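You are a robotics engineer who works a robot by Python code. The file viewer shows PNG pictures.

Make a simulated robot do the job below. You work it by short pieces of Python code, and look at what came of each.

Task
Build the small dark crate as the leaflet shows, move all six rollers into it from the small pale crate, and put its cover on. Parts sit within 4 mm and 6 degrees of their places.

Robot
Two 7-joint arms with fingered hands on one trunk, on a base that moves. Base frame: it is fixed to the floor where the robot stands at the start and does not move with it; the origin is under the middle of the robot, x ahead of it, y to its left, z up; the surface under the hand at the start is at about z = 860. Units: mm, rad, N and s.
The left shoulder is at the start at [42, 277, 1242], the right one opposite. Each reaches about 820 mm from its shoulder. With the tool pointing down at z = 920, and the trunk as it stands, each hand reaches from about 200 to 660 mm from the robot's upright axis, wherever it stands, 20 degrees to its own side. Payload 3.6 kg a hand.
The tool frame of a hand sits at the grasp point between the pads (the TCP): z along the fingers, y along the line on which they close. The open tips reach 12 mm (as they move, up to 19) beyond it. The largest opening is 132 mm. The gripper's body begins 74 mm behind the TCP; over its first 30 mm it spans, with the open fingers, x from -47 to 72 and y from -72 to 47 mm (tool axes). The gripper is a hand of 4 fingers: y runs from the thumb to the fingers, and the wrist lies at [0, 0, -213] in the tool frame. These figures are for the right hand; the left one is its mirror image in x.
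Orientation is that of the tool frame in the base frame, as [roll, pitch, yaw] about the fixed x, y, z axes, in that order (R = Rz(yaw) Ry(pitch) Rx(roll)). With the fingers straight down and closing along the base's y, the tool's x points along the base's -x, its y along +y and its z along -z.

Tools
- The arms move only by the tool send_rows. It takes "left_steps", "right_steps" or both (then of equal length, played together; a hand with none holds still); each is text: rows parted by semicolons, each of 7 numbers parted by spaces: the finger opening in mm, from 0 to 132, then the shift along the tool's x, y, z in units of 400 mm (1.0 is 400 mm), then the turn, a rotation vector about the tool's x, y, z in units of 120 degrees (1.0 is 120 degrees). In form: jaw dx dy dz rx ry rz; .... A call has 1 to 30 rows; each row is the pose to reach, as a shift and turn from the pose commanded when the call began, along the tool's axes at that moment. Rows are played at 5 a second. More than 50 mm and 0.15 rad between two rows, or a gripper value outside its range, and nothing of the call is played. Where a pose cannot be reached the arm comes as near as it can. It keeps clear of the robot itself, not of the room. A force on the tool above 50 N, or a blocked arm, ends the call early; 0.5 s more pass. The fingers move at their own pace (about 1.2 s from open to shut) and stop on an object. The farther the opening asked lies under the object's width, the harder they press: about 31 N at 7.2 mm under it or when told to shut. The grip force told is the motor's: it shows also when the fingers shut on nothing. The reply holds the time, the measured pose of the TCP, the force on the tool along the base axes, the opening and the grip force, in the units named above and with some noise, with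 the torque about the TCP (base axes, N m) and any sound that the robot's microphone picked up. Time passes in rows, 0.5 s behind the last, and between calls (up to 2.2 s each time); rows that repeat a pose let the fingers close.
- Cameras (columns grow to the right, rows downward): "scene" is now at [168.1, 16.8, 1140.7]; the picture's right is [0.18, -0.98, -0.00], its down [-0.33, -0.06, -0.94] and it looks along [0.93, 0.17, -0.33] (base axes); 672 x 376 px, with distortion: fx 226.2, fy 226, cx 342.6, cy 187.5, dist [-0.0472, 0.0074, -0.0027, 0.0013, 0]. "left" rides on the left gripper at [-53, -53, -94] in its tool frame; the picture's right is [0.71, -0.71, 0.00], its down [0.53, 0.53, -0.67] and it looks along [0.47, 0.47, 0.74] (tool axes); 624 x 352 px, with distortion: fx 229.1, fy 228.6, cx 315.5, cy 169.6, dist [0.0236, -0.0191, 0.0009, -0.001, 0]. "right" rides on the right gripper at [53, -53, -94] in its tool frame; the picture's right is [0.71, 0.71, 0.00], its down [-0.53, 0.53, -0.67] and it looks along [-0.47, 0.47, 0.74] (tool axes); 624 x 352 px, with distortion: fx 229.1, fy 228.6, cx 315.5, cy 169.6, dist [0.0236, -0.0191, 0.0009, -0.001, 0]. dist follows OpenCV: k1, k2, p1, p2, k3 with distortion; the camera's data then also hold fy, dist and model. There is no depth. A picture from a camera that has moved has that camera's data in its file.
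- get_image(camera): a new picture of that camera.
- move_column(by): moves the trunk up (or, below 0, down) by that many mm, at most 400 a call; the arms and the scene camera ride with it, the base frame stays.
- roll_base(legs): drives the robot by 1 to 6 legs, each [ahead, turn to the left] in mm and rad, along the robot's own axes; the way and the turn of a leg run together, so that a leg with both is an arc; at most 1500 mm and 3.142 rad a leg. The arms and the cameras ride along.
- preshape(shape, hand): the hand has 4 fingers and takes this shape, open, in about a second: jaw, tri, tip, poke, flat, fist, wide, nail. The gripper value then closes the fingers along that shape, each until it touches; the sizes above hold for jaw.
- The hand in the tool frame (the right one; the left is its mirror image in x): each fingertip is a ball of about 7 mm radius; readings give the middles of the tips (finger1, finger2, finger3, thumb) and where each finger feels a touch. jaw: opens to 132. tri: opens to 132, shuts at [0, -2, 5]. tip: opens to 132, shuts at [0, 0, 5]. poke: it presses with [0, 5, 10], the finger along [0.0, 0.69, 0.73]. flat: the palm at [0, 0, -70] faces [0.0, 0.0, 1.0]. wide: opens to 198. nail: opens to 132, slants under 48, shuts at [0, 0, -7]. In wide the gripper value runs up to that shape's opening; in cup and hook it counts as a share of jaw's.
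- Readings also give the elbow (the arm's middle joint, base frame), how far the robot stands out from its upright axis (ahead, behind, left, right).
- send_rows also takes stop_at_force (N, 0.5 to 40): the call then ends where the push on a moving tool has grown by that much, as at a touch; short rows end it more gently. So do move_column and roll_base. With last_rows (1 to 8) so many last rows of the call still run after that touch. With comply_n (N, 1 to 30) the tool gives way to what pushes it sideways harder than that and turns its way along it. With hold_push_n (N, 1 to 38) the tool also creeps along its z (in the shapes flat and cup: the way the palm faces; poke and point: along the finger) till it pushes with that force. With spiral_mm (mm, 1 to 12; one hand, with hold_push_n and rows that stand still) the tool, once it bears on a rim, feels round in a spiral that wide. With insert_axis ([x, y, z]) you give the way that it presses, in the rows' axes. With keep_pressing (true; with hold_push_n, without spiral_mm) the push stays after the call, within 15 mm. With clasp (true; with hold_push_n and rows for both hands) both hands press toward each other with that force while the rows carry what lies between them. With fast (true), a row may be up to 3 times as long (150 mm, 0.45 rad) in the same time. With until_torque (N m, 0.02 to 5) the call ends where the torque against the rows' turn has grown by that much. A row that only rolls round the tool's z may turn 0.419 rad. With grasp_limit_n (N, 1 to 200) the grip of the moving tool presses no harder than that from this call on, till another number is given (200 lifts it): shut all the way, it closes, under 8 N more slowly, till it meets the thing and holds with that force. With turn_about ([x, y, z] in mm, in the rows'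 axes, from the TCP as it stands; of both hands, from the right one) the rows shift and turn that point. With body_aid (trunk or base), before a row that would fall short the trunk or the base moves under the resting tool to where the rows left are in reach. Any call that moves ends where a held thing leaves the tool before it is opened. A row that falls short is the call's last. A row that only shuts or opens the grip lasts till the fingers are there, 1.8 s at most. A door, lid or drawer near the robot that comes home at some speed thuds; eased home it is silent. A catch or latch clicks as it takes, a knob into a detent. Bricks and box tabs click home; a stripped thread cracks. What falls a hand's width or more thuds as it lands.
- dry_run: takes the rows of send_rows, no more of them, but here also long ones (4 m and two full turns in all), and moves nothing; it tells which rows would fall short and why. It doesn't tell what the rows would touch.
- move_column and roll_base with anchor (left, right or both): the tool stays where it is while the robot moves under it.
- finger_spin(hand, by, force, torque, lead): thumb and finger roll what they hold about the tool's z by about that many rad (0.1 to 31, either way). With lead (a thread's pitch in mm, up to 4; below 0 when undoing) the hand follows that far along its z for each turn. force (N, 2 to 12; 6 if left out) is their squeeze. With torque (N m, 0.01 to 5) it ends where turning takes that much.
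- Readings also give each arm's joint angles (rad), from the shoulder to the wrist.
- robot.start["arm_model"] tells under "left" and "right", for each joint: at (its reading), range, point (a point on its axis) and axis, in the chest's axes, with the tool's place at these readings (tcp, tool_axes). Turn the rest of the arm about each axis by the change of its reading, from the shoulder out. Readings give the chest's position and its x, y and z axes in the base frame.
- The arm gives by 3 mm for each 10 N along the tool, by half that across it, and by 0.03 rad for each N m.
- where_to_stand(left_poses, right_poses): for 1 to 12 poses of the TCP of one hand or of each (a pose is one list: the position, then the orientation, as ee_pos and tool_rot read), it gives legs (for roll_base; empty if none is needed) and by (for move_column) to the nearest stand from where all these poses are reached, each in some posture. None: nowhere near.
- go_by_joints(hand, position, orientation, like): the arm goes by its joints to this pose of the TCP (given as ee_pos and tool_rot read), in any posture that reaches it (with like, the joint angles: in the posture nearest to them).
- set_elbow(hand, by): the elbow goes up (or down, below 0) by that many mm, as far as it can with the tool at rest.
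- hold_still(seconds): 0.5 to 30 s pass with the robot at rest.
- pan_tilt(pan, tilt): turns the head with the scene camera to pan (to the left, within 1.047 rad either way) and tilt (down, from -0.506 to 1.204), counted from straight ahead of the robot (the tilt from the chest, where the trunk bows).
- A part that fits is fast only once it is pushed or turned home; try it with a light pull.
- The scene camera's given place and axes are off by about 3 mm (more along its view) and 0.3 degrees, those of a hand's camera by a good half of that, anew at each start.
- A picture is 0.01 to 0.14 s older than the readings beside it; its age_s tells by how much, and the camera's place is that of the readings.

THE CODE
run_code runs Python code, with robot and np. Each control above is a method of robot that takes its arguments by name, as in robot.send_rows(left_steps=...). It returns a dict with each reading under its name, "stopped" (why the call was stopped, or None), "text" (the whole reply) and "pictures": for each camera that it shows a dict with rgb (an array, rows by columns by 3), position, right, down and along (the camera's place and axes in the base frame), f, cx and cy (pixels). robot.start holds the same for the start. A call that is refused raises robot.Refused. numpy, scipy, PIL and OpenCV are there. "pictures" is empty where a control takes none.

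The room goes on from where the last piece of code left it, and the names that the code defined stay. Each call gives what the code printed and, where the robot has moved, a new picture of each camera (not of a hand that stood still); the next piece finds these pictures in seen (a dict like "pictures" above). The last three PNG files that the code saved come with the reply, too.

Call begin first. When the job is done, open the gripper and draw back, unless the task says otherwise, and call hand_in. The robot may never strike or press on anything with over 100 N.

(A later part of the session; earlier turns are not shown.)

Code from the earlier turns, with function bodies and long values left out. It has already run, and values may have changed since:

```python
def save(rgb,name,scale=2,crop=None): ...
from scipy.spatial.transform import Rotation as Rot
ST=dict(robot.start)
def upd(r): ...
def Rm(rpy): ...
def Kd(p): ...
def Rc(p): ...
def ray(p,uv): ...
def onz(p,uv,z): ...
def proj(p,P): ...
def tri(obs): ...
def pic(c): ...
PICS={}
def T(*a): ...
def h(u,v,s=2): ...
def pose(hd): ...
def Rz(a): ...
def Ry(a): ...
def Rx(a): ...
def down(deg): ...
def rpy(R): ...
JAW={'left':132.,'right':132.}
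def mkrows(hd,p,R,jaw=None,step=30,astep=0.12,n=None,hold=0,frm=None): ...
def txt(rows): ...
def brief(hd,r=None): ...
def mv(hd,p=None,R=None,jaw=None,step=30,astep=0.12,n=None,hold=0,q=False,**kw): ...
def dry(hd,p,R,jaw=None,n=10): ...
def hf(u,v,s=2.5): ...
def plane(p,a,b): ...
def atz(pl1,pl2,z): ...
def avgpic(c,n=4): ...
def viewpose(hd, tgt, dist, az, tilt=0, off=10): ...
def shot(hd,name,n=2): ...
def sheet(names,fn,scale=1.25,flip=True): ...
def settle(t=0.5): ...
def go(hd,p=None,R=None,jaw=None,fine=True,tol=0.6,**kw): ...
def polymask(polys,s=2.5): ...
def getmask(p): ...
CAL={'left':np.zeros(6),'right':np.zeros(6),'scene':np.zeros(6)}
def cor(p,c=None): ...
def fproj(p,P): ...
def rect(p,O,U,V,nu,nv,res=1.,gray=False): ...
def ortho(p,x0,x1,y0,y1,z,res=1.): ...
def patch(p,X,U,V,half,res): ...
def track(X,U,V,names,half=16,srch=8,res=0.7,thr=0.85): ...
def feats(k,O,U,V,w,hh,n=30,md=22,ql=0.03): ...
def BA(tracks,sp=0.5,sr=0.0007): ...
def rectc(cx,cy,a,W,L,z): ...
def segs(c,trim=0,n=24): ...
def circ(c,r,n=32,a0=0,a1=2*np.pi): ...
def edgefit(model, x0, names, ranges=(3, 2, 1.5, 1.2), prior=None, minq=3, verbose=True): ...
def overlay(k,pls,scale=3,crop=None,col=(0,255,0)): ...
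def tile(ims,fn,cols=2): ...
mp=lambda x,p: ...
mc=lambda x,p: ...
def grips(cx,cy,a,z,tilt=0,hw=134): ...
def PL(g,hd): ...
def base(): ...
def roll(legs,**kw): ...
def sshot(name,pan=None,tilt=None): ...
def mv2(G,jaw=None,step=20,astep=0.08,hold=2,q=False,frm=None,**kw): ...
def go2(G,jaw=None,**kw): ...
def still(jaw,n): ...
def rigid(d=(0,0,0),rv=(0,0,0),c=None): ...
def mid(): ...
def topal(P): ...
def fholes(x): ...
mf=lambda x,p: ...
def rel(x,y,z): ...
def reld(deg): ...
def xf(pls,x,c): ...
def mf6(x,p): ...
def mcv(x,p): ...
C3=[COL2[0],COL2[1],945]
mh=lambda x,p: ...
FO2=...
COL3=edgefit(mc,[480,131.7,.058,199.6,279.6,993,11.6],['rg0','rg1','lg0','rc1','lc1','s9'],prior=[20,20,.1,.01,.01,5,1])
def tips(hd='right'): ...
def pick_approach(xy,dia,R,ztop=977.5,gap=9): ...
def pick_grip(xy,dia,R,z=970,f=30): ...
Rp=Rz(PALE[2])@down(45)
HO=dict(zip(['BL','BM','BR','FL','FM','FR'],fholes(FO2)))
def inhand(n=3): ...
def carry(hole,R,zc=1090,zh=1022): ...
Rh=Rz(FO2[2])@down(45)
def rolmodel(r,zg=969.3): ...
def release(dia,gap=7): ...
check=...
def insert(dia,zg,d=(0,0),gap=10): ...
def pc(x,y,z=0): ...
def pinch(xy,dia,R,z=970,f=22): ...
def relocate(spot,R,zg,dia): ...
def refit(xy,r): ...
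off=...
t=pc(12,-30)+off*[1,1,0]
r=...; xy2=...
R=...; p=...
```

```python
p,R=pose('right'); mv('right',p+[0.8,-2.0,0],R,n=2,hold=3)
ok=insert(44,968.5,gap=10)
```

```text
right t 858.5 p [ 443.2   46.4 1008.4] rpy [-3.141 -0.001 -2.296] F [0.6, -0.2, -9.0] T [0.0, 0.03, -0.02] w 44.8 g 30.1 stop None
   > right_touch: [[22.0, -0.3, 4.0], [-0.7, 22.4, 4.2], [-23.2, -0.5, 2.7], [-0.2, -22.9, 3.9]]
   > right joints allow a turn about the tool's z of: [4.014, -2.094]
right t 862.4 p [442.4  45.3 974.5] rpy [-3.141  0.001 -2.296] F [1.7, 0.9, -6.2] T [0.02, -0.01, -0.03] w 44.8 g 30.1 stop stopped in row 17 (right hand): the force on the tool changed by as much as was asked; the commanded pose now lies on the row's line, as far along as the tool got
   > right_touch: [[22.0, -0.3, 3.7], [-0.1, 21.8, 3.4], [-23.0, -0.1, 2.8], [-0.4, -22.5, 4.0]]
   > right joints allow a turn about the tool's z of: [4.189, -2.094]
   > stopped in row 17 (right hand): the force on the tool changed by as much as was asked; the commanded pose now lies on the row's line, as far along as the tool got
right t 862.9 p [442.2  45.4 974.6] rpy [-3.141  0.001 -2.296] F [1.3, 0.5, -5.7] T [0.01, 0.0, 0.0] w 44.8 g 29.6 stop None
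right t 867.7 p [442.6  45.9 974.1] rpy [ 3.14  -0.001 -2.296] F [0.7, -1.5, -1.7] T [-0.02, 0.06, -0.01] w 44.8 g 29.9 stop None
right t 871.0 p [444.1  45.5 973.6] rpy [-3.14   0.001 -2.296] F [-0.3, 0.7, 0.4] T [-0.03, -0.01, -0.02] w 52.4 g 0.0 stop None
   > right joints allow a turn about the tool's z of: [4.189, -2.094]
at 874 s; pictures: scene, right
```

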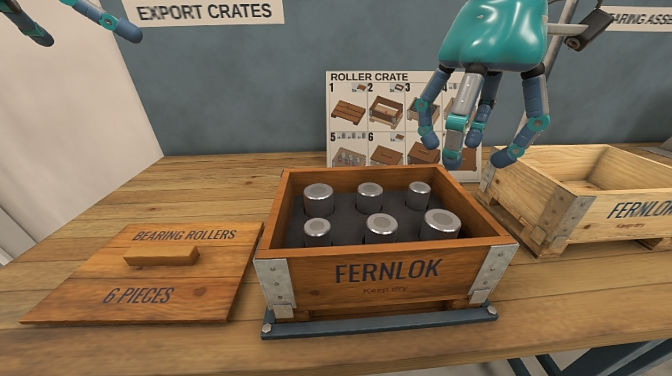

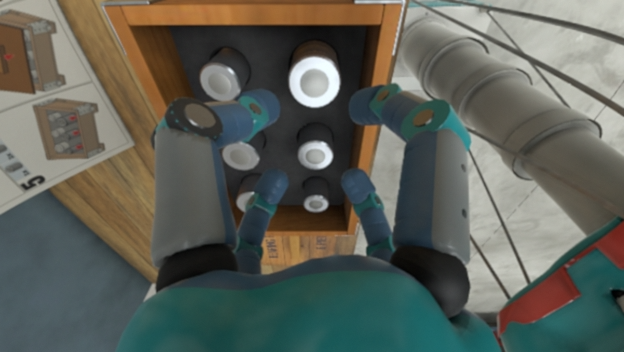

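```python
go('right',[470,0,1140],down(45),fine=False)
upd(robot.preshape(shape='wide',hand='right')); JAW['right']=198
p,R=viewpose('right',C3,310,90,20); go('right',p,R,fine=False); settle(1); shot('right','rh0')
p,R=viewpose('right',C3,330,100,0); go('right',p,R,fine=False); settle(1); shot('right','rh1')
go('right',[450,-150,1160],down(45),fine=False)
p,R=viewpose('left',C3,320,-90,8); go('left',p,R,fine=False); settle(1); shot('left','lh0')
CV=[465,475,880]
for i,(az,t,d) in enumerate([(-90,10,300),(-30,10,300),(-140,0,300)]):
    p,R=viewpose('left',CV,d,az,t); p[2]=max(p[2],1070); go('left',p,R,fine=False); settle(1); shot('left','lv%d'%i)
go('left',[460,480,1130],down(135),fine=False); sshot('sh0',0.15,0.6)
COL4=edgefit(mc,COL3,['rh0','rh1','lh0','sh0'],prior=[20,20,.1,.01,.01,5,1])
def tocol(P): return (np.array(P)-[COL4[0],COL4[1],0])@Rz(COL4[2])
RR={}
for k,(c,r) in HO.items():
    RR[k]=edgefit(lambda x,p:[circ(x[:3],x[3])],[c[0],c[1],983,r-1.8],['rh0','rh1','lh0','sh0'],ranges=(3,2,1.5,1.2),verbose=False); print(k,tocol(RR[k][:3]),RR[k][3])
tile([overlay(k,[circ(x[:3],x[3]) for x in RR.values()]+mc(COL4,0),3,'auto') for k in ['rh0','rh1','lh0','sh0']],'a.png')
sheet(['lv0','lv1','lv2'],'b.png')
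```

```text
[480.898 132.164   0.06  199.609 279.594 992.875  11.556] [('rh0', 161, 0.89), ('rh1', 182, 0.3), ('lh0', 171, 0.23), ('sh0', 191, 0.29)]
BL [ 41.373  79.602 981.609] 22.408102088324437
BM [ 40.703  -2.101 981.958] 19.3494060830687
BR [ 40.248 -83.096 982.069] 16.64272123202576
FL [-42.694  79.522 982.303] 16.076440379991112
FM [-42.034  -2.926 982.124] 19.302000103287515
FR [-41.362 -83.316 982.371] 22.309174634494624
at 903 s; pictures: scene, right, left, a.png, b.png
```

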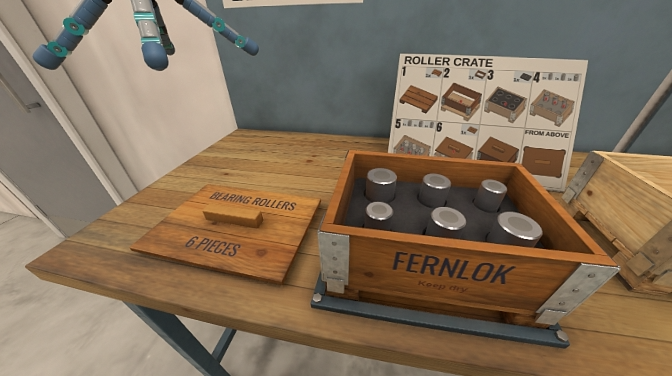

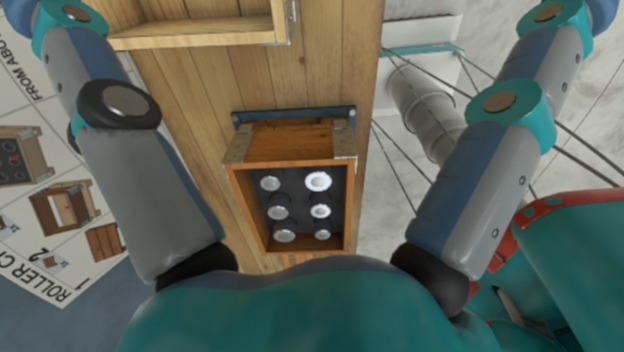

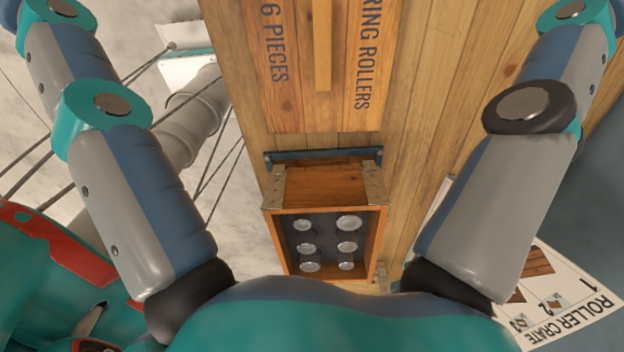

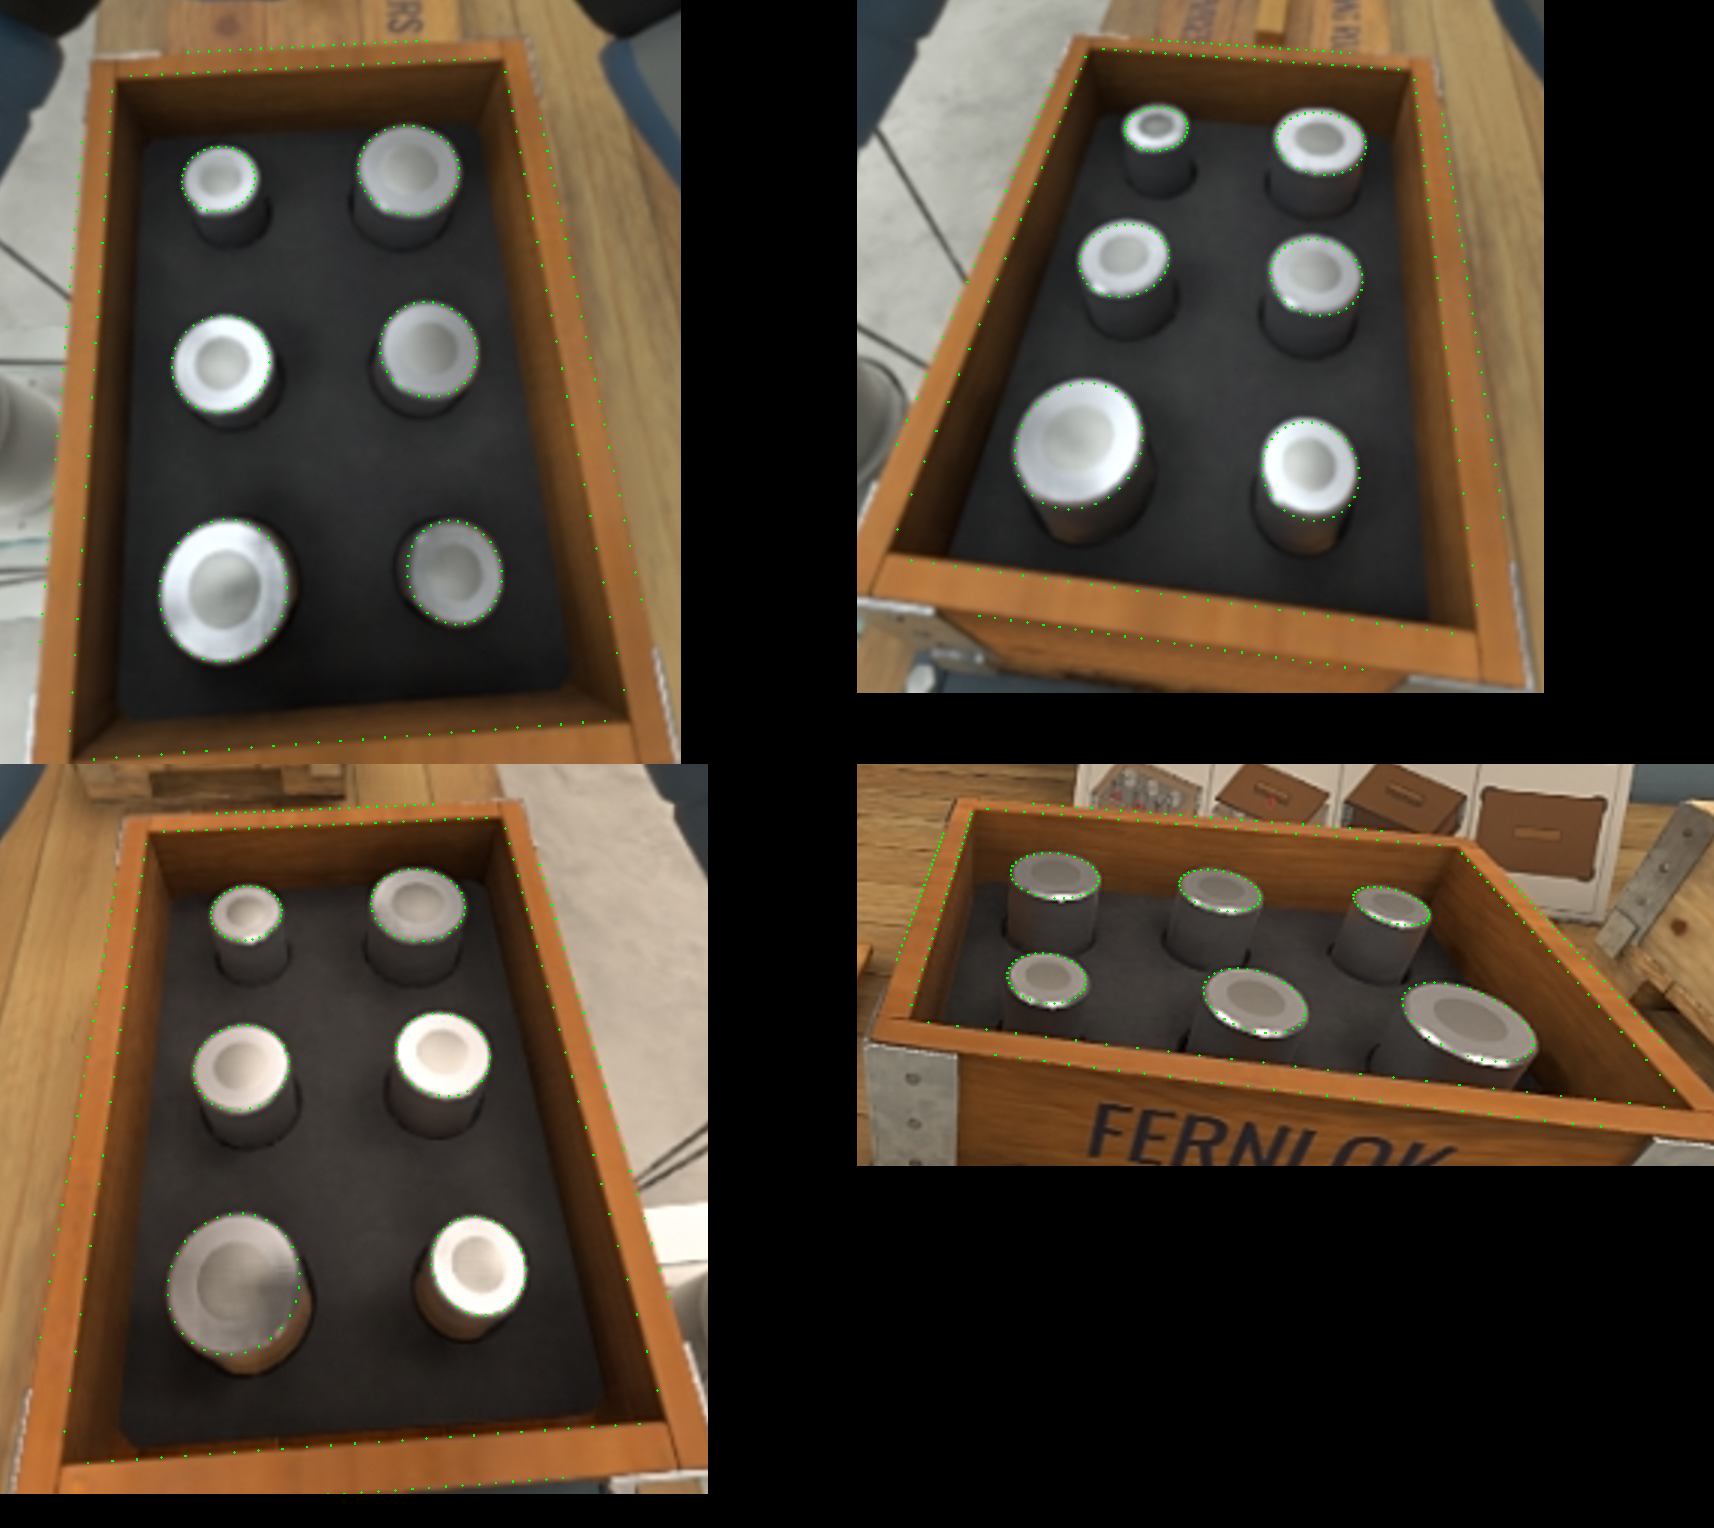

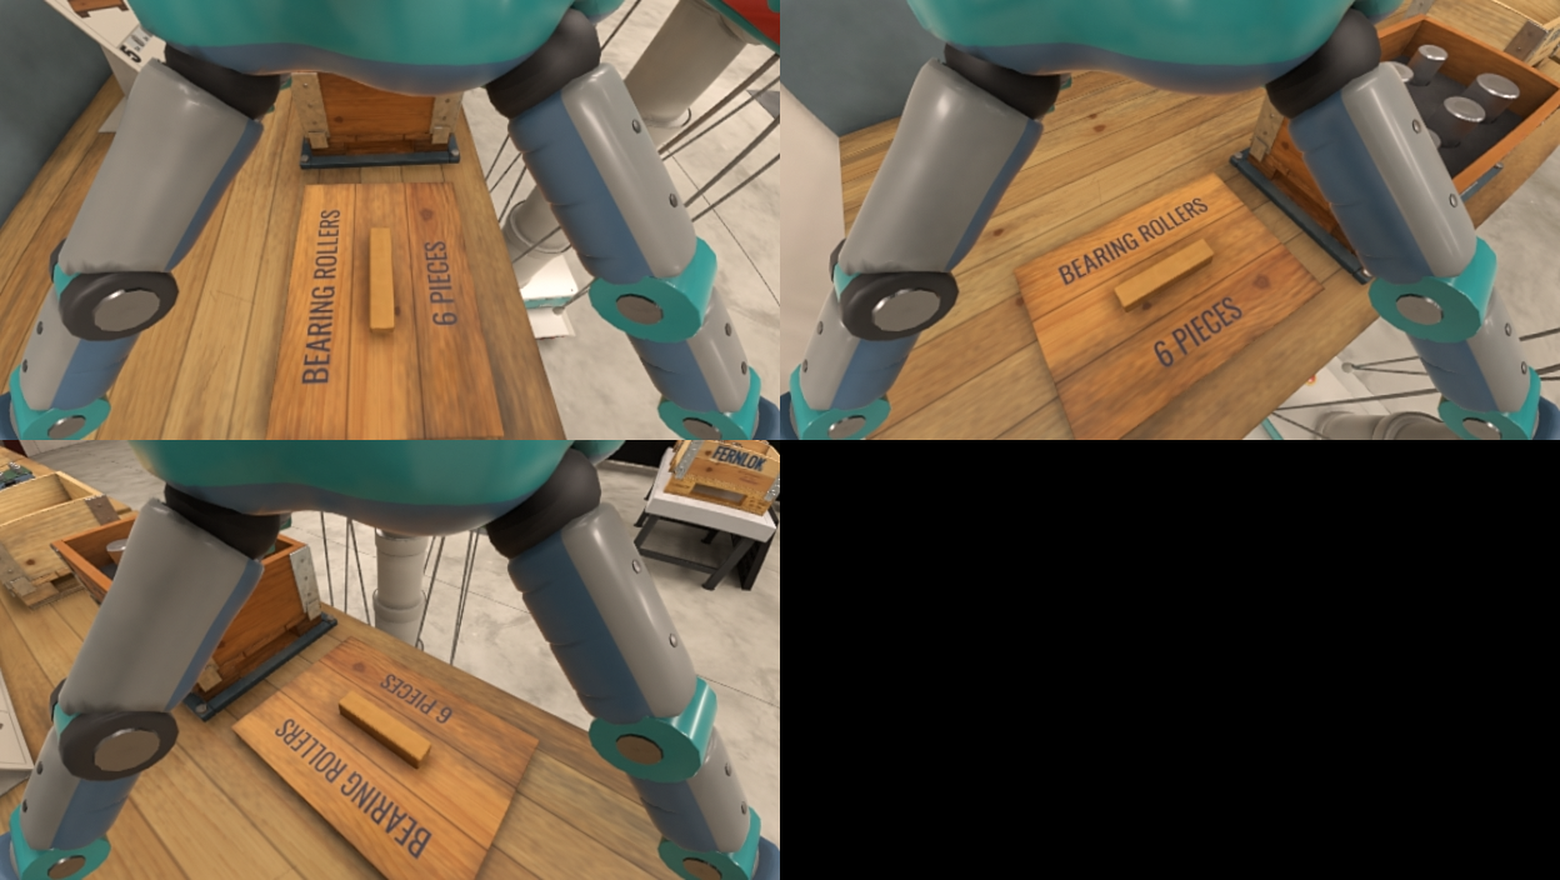

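```python
def refine_cam(k,model,x0):
    p0=cor(PICS[k])
    def m(x,p): 
        c=np.array([x0[0],x0[1],x0[5]]); Q=Rot.from_rotvec(x[3:]).as_matrix()
        return [(a-c)@Q.T+c+x[:3] for a in model(x0,p)]
    x=edgefit(m,np.zeros(6),[k],prior=[3,3,3,.001,.001,.01],verbose=False)
    c=np.array([x0[0],x0[1],x0[5]]); Q=Rot.from_rotvec(x[3:]).as_matrix()
    q=dict(p0); q['position']=Q.T@(p0['position']-c-x[:3])+c
    q['right'],q['down'],q['along']=(Q.T@Rc(p0)).T; q['mask']=getmask(PICS[k]); q['cam']='fix'
    PICS[k+'f']=q; print(k,x)
CAL['fix']=np.zeros(6)
CN=np.r_[COL4[:3],199.6,279.6,992.8,11.6]
for k in ['rh0','rh1','lh0','sh0','rg0','rg1','lg0']: refine_cam(k,mc,CN)
ks=['rh0f','rh1f','lh0f','sh0f']
for k,(c,r) in HO.items():
    a=edgefit(lambda x,p:[circ(x[:3],x[3])],RR[k],ks,ranges=(2,1.5,1.2),verbose=False)
    b=edgefit(lambda x,p:[circ(x[:3],x[3])],[*a[:2],983.7,a[3]*0.52],ks,ranges=(2,1.5,1.2),verbose=False)
    print(k,tocol(a[:3]),a[3].round(1),'| dimple',tocol(b[:3]),b[3].round(1))
f=edgefit(mh,FO2,['rg0f','rg1f','lg0f'],minq=2,prior=[20,20,.1,.01,.01,10,5,5,5,5,5]); print(tocol([f[0],f[1],f[5]]),f[2]-COL4[2])
```

```text
rh0 [ 0.822 -0.782 -0.402 -0.004 -0.001 -0.002]
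rh1 [-0.368  1.063 -0.432 -0.002 -0.001 -0.001]
lh0 [-0.179  0.308  0.459  0.001 -0.     0.001]
sh0 [-1.234 -0.477  0.806  0.     0.     0.   ]
rg0 [-1.25  -0.982 -0.168 -0.003 -0.    -0.004]
rg1 [-0.94  -1.481 -0.679 -0.001 -0.001 -0.003]
lg0 [-0.411  0.733  0.615 -0.     0.    -0.001]
BL [ 40.984  80.085 981.837] 22.6 | dimple [ 41.2    79.78  983.132] 12.4
BM [ 40.626  -1.698 981.887] 19.4 | dimple [ 40.844  -1.762 983.232] 10.8
BR [ 40.066 -82.458 982.135] 16.4 | dimple [ 40.271 -82.774 983.238] 9.2
FL [-42.614  79.686 982.509] 16.1 | dimple [-42.345  79.702 983.34 ] 9.1
FM [-42.106  -2.56  982.206] 19.3 | dimple [-41.892  -2.723 983.269] 10.7
FR [-41.482 -82.961 982.354] 22.2 | dimple [-41.32  -83.065 983.106] 12.4
[480.052 131.274   0.062 172.    251.    944.528  41.015  81.991  23.695  20.771  17.682] [('rg0f', 192, 0.1), ('rg1f', 192, 0.1), ('lg0f', 192, 0.1)]
[ -0.898  -0.838 944.528] 0.002090482699661167
at 903 s; pictures: none, as the robot has not moved
```

```python
ks=['lv0','lv1','lv2','lp7','sh0','s7']
CO=edgefit(lambda x,p: segs(rectc(*x),8),[466,476,0.02,200,280,875.5],ks,ranges=(5,3,2,1.5,1.2))
cs=[]
for a,b in [((371,228),(1206,238)),((388,228),(1212,253)),((393,328),(1124,305)),((370,329),(1115,288))]:
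    X,e=tri([(cor(PICS['lv0']),np.array(hf(*a,1.25))),(cor(PICS['lv1']),np.array(hf(b[0]-780,b[1],1.25)))]); cs.append(X); print(X,e)
HA=edgefit(lambda x,p: segs(rectc(*x),2,12),[CO[0],CO[1],CO[2],18,100,np.mean(cs,0)[2]],ks,ranges=(2,1.5,1.2))
tile([overlay(k,segs(rectc(*CO),8)+segs(rectc(*HA),2,12),3,'auto') for k in ['lv0','lv1','lv2','s7']],'a.png')
save(PICS['rp3']['rgb'][::-1,::-1].copy(),'b.png',8,(250,100,370,190))
```

```text
[467.765 473.518   0.038 198.902 279.811 874.693] [('lv0', 70, 0.32), ('lv1', 81, 0.52), ('lv2', 84, 0.3), ('lp7', 92, 0.29), ('sh0', 95, 0.2), ('s7', 72, 0.3)]
[479.697 417.126 896.77 ] [array([0.5, 1. ]), array([ 0.6, -1. ])]
[459.8   423.    903.419] [array([-0.1, -0.1]), array([-0.1,  0.1])]
[455.789 527.99  901.935] [array([0.4, 0.7]), array([ 0.4, -0.6])]
[476.858 528.306 898.581] [array([0.3, 0.7]), array([ 0.4, -0.6])]
[467.465 473.583   0.034  22.376 108.926 898.853] [('lv0', 48, 0.2), ('lv1', 48, 0.76), ('lv2', 47, 0.2), ('lp7', 48, 0.09), ('sh0', 44, 0.08), ('s7', 43, 0.58)]
at 903 s; pictures: a.png, b.png
```

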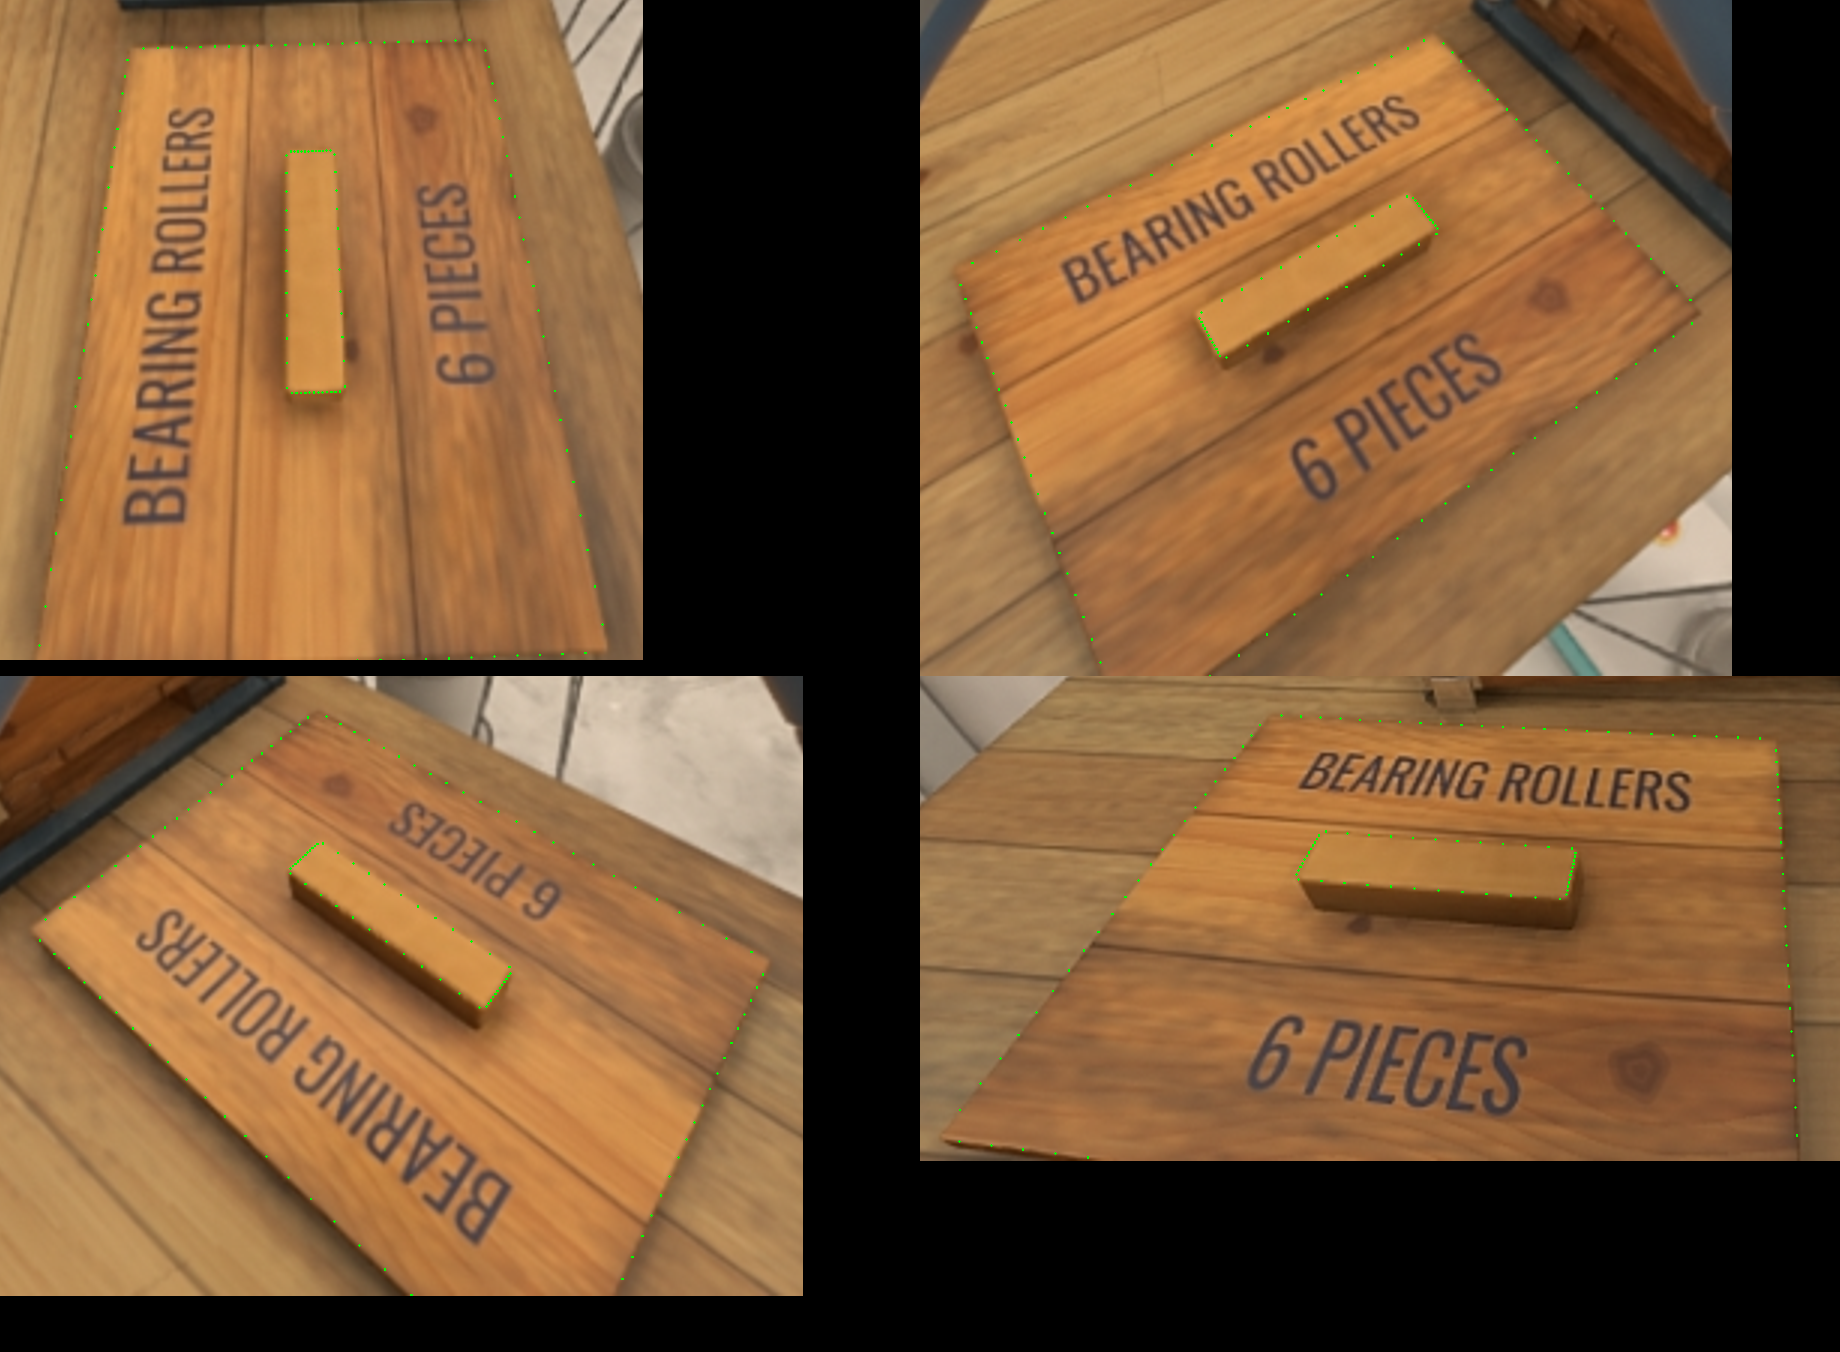

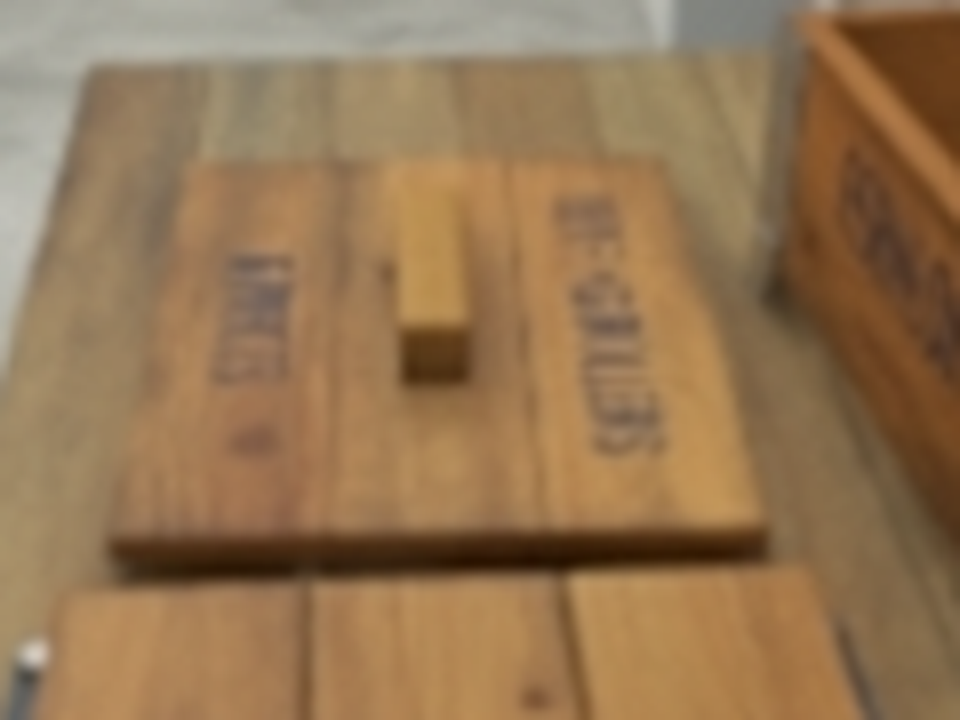

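```python
upd(robot.preshape(shape='jaw',hand='left')); JAW['left']=132
roll([[0,-0.3]]); settle()
upd(robot.pan_tilt(pan=0.5,tilt=0.6))
ca=0.037; cp=np.array([467.6,473.5,0]); Rcv=Rz(ca)@down(135)
dry('left',[480.5,132,1020],Rz(0.059)@down(135),62)
go('left',cp+[0,0,1050],Rcv,jaw=62,fine=False)
go('left',cp+[0,0,925],Rcv,step=15,tol=0.9); brief('left')
r=mv('left',cp+[0,0,892],Rcv,step=4,stop_at_force=3,hold=2); settle()
go('left',cp+[0,0,892],Rcv,tol=0.8); brief('left')
```

```text
base [46.9, 187.4, -0.204] chest [50.7, 185.7, 1272.3] None
every row is in reach
left fingertips at the last pose, as now bent (base frame): [[426.0, 181.0, 1015.0], [433.0, 78.0, 1015.0], [536.0, 84.0, 1015.0], [529.0, 186.0, 1015.0]]
left t 914.6 p [467.5 473.  924.3] rpy [-3.141  0.002 -0.747] F [0.4, 0.4, 0.0] T [-0.01, 0.0, -0.02] w 61.9 g 0.1 stop None
left t 917.1 p [468.3 471.2 890.5] rpy [-3.141  0.002 -0.747] F [-1.3, 0.3, -0.5] T [0.02, 0.01, -0.01] w 61.9 g 0.0 stop None
   > left joints allow a turn about the tool's z of: [5.236, -1.047]
left t 918.8 p [467.8 474.2 891.8] rpy [-3.141  0.002 -0.747] F [-0.8, -0.3, 0.1] T [-0.01, 0.01, 0.02] w 61.9 g 0.2 stop None
at 919 s; pictures: scene, right, left
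```

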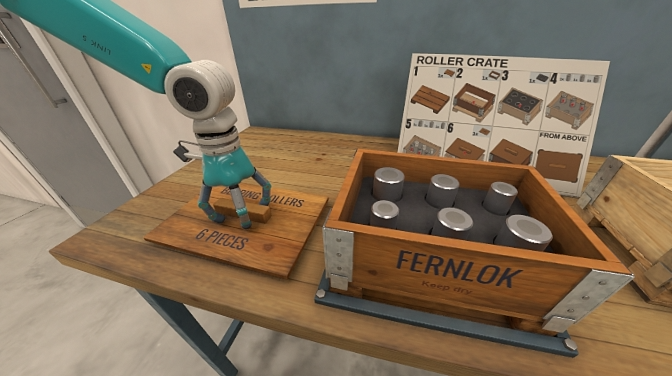

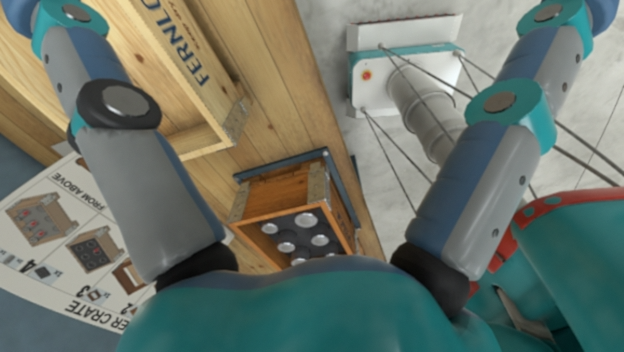

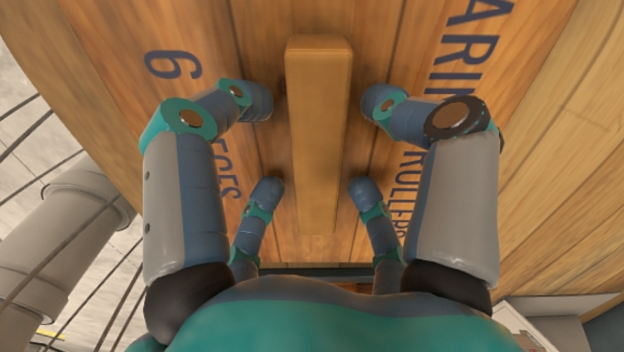

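```python
upd(robot.send_rows(left_steps=still(44,3)))
r=upd(robot.send_rows(left_steps=still(10,6),grasp_limit_n=28)); JAW['left']=10; brief('left',r)
zg=pose('left')[0][2]
r=mv('left',pose('left')[0]+[0,0,20],step=4,hold=3); settle(1); print(ST['left_force'],ST['left_wrist_torque'])
```

```text
left t 922.2 p [468.1 473.7 891.4] rpy [ 3.141  0.002 -0.747] F [-0.7, 0.8, 0.5] T [-0.03, 0.03, -0.02] w 31.6 g 19.3 stop None
   > left_touch: [[-19.8, -3.3, 6.1], [3.3, 19.8, 5.6], [20.3, 3.5, 5.3], [-1.4, -18.9, 4.8]]
   > left joints allow a turn about the tool's z of: [5.236, -1.047]
left t 924.1 p [466.9 474.3 912.3] rpy [-3.141  0.002 -0.747] F [0.0, -0.3, -3.2] T [0.02, -0.02, 0.02] w 31.6 g 27.8 stop None
   > left_touch: [[-20.0, -3.3, 6.6], [3.3, 19.8, 6.6], [19.6, 3.1, 8.5], [-2.9, -19.8, 4.7]]
   > left joints allow a turn about the tool's z of: [5.061, -1.047]
[0.7, 0.4, -2.7] [0.01, 0.01, -0.05]
at 925 s; pictures: scene, left
```

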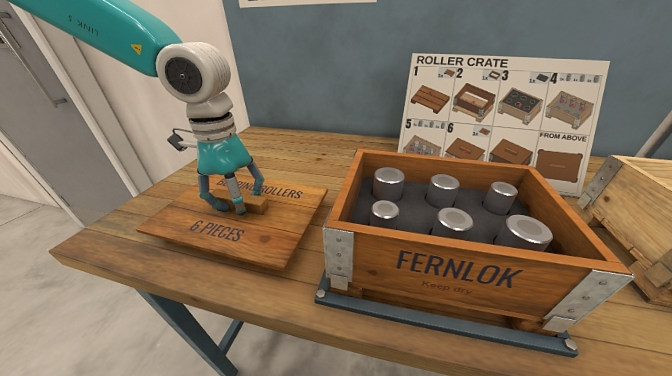

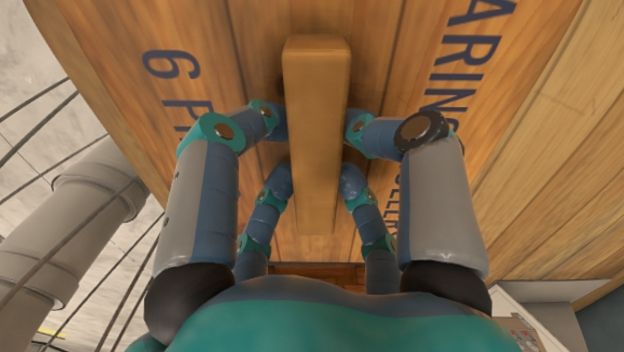

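```python
p,R=pose('left'); mv('left',[p[0],p[1],1075],R,step=15,q=True)
Rcp=Rz(0.060)@down(135); tc=np.array([480.7,132,0])
go('left',tc+[0,0,1075],Rcp,step=18,fine=False)
go('left',tc+[0,0,1034],Rcp,step=8,tol=0.9,stop_at_force=4); brief('left')
p,R=viewpose('right',[483,70,1000],280,90,-5); print(p)
go('right',p,R,fine=False); settle(1); brief('right')
shot('right','rv0'); sshot('sv0',0.05,0.5)
def mcov(x,p):
    return xf(segs(rectc(*x[:6]),8),x[6:8],np.array([x[0],x[1],x[5]]))
CV2=edgefit(mcov,[480.5,132,0.06,199.3,279.6,1017.5,0,0],['rv0','sv0'],ranges=(4,3,2,1.5,1.2),prior=[20,20,.1,.1,.1,10,.05,.05])
tile([overlay(k,mcov(CV2,0)+mc(COL4,0),4,'auto') for k in ['rv0','sv0']],'a.png',1)
```

```text
left t 938.2 p [ 479.3  131.7 1033.4] rpy [-3.14  -0.002 -0.728] F [0.0, 0.8, -2.6] T [0.02, 0.0, -0.02] w 31.7 g 28.0 stop None
[ 483.     -15.647 1136.508]
right t 941.6 p [ 486.   -16.1 1135.9] rpy [ 3.083  0.059 -2.365] F [1.3, -0.5, 0.1] T [0.02, -0.01, -0.02] w 195.7 g 0.0 stop None
[ 480.101  130.752    0.048  199.552  279.624 1018.867    0.003   -0.016] [('rv0', 84, 0.19), ('sv0', 86, 0.18)]
at 943 s; pictures: scene, right, left, a.png
```

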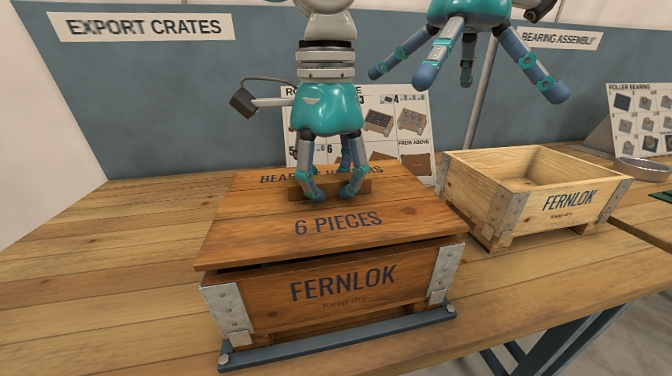

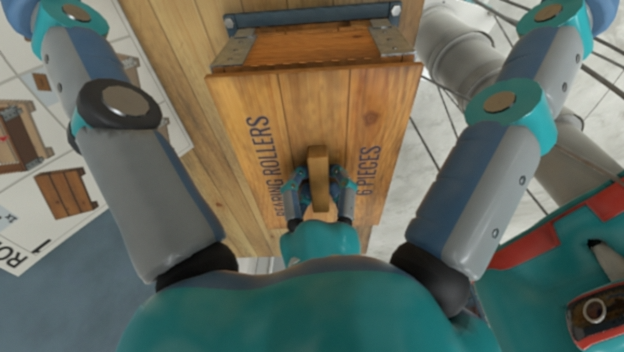

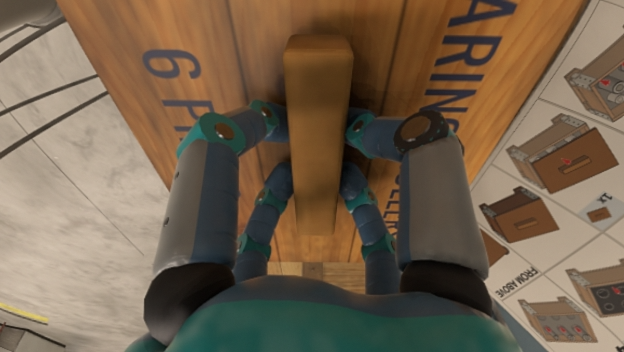

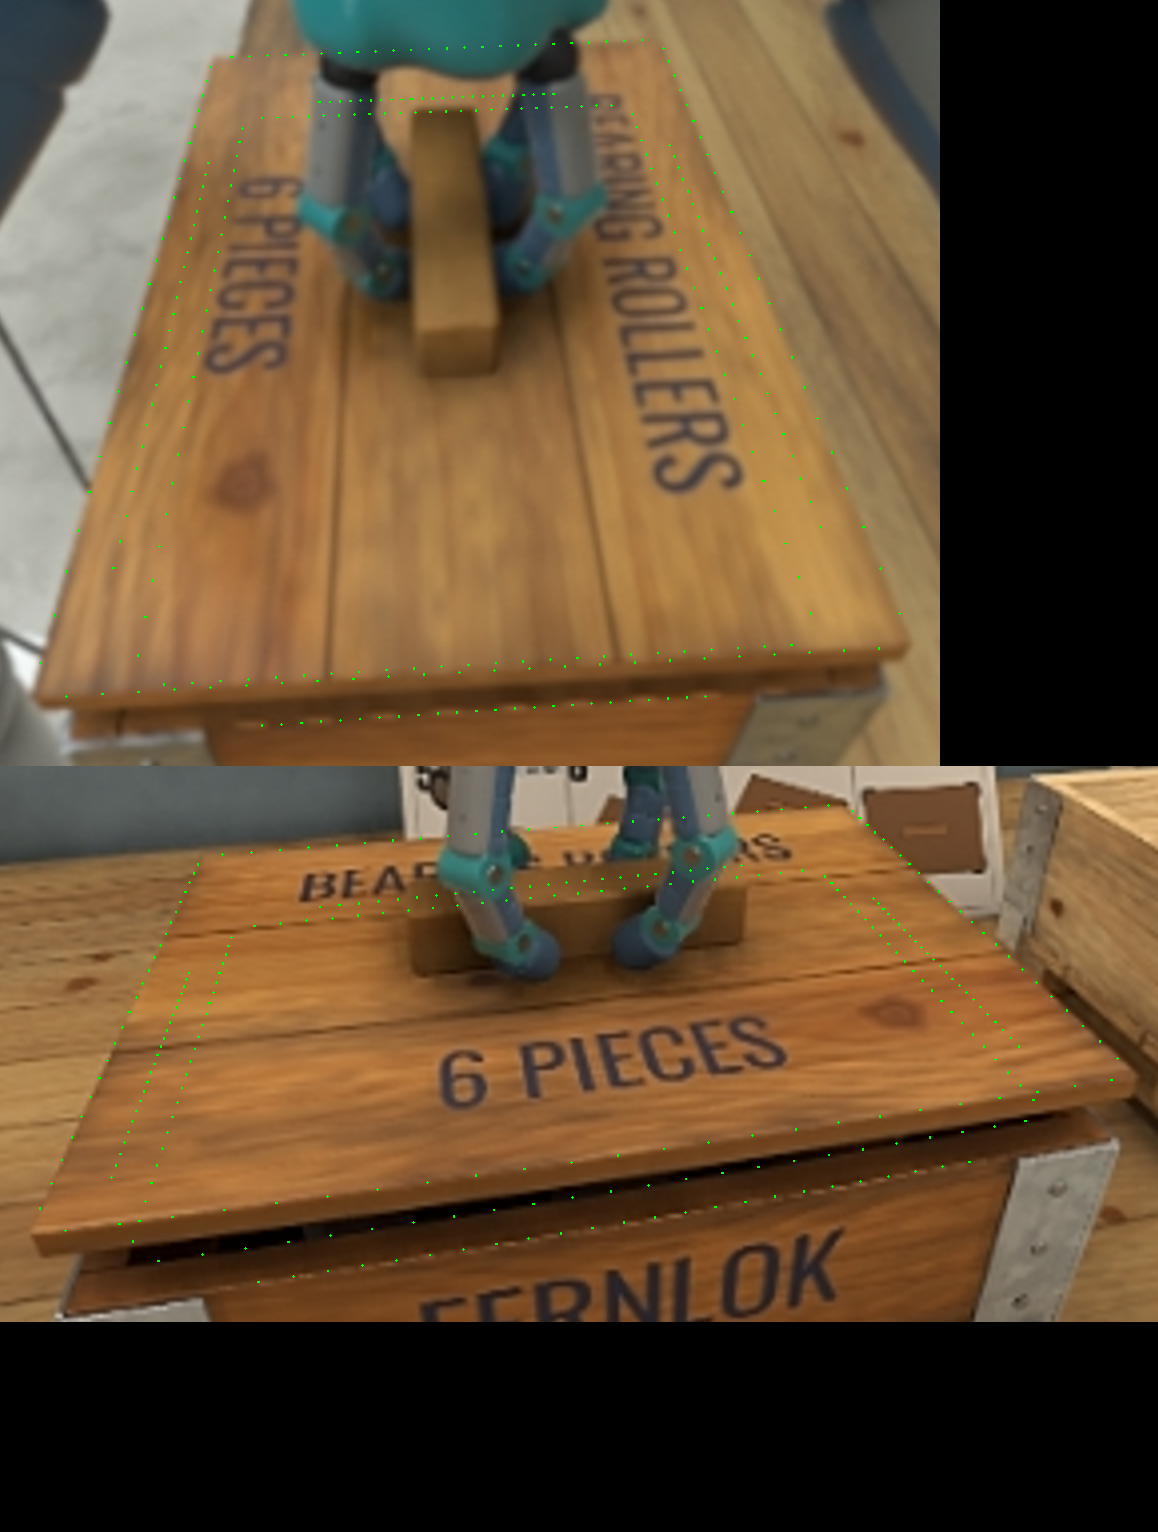

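```python
p,R=pose('left'); mv('left',p+[0.6,1.1,-5],Rz(0.011)@Ry(0.013)@R,n=4,hold=3,stop_at_force=3); settle(1); brief('left')
shot('right','rv1'); sshot('sv1')
CV3=edgefit(mcov,CV2+[0.4,1.1,0.011,0,0,-5,0,0.013],['rv1','sv1'],ranges=(3,2,1.5,1.2),prior=[20,20,.1,.1,.1,10,.05,.05])
tile([overlay(k,mcov(CV3,0),4,'auto') for k in ['rv1','sv1']],'a.png',1)
```

```text
left t 945.3 p [ 480.   132.  1030.5] rpy [ 3.138  0.01  -0.72 ] F [0.1, -0.3, -2.8] T [0.0, 0.01, 0.02] w 31.6 g 27.5 stop None
   > left_touch: [[-20.2, -3.2, 7.1], [2.7, 20.2, 7.4], [20.0, 3.0, 8.3], [-2.0, -19.5, 5.3]]
   > left joints allow a turn about the tool's z of: [5.411, -0.524]
left t 946.3 p [ 480.   132.  1030.5] rpy [ 3.138  0.01  -0.722] F [-0.3, 0.1, -2.4] T [-0.01, -0.04, 0.03] w 31.6 g 27.6 stop None
[ 479.786  131.884    0.055  199.602  279.617 1014.572    0.005   -0.005] [('rv1', 83, 0.18), ('sv1', 86, 0.18)]
at 946 s; pictures: scene, left, a.png
```

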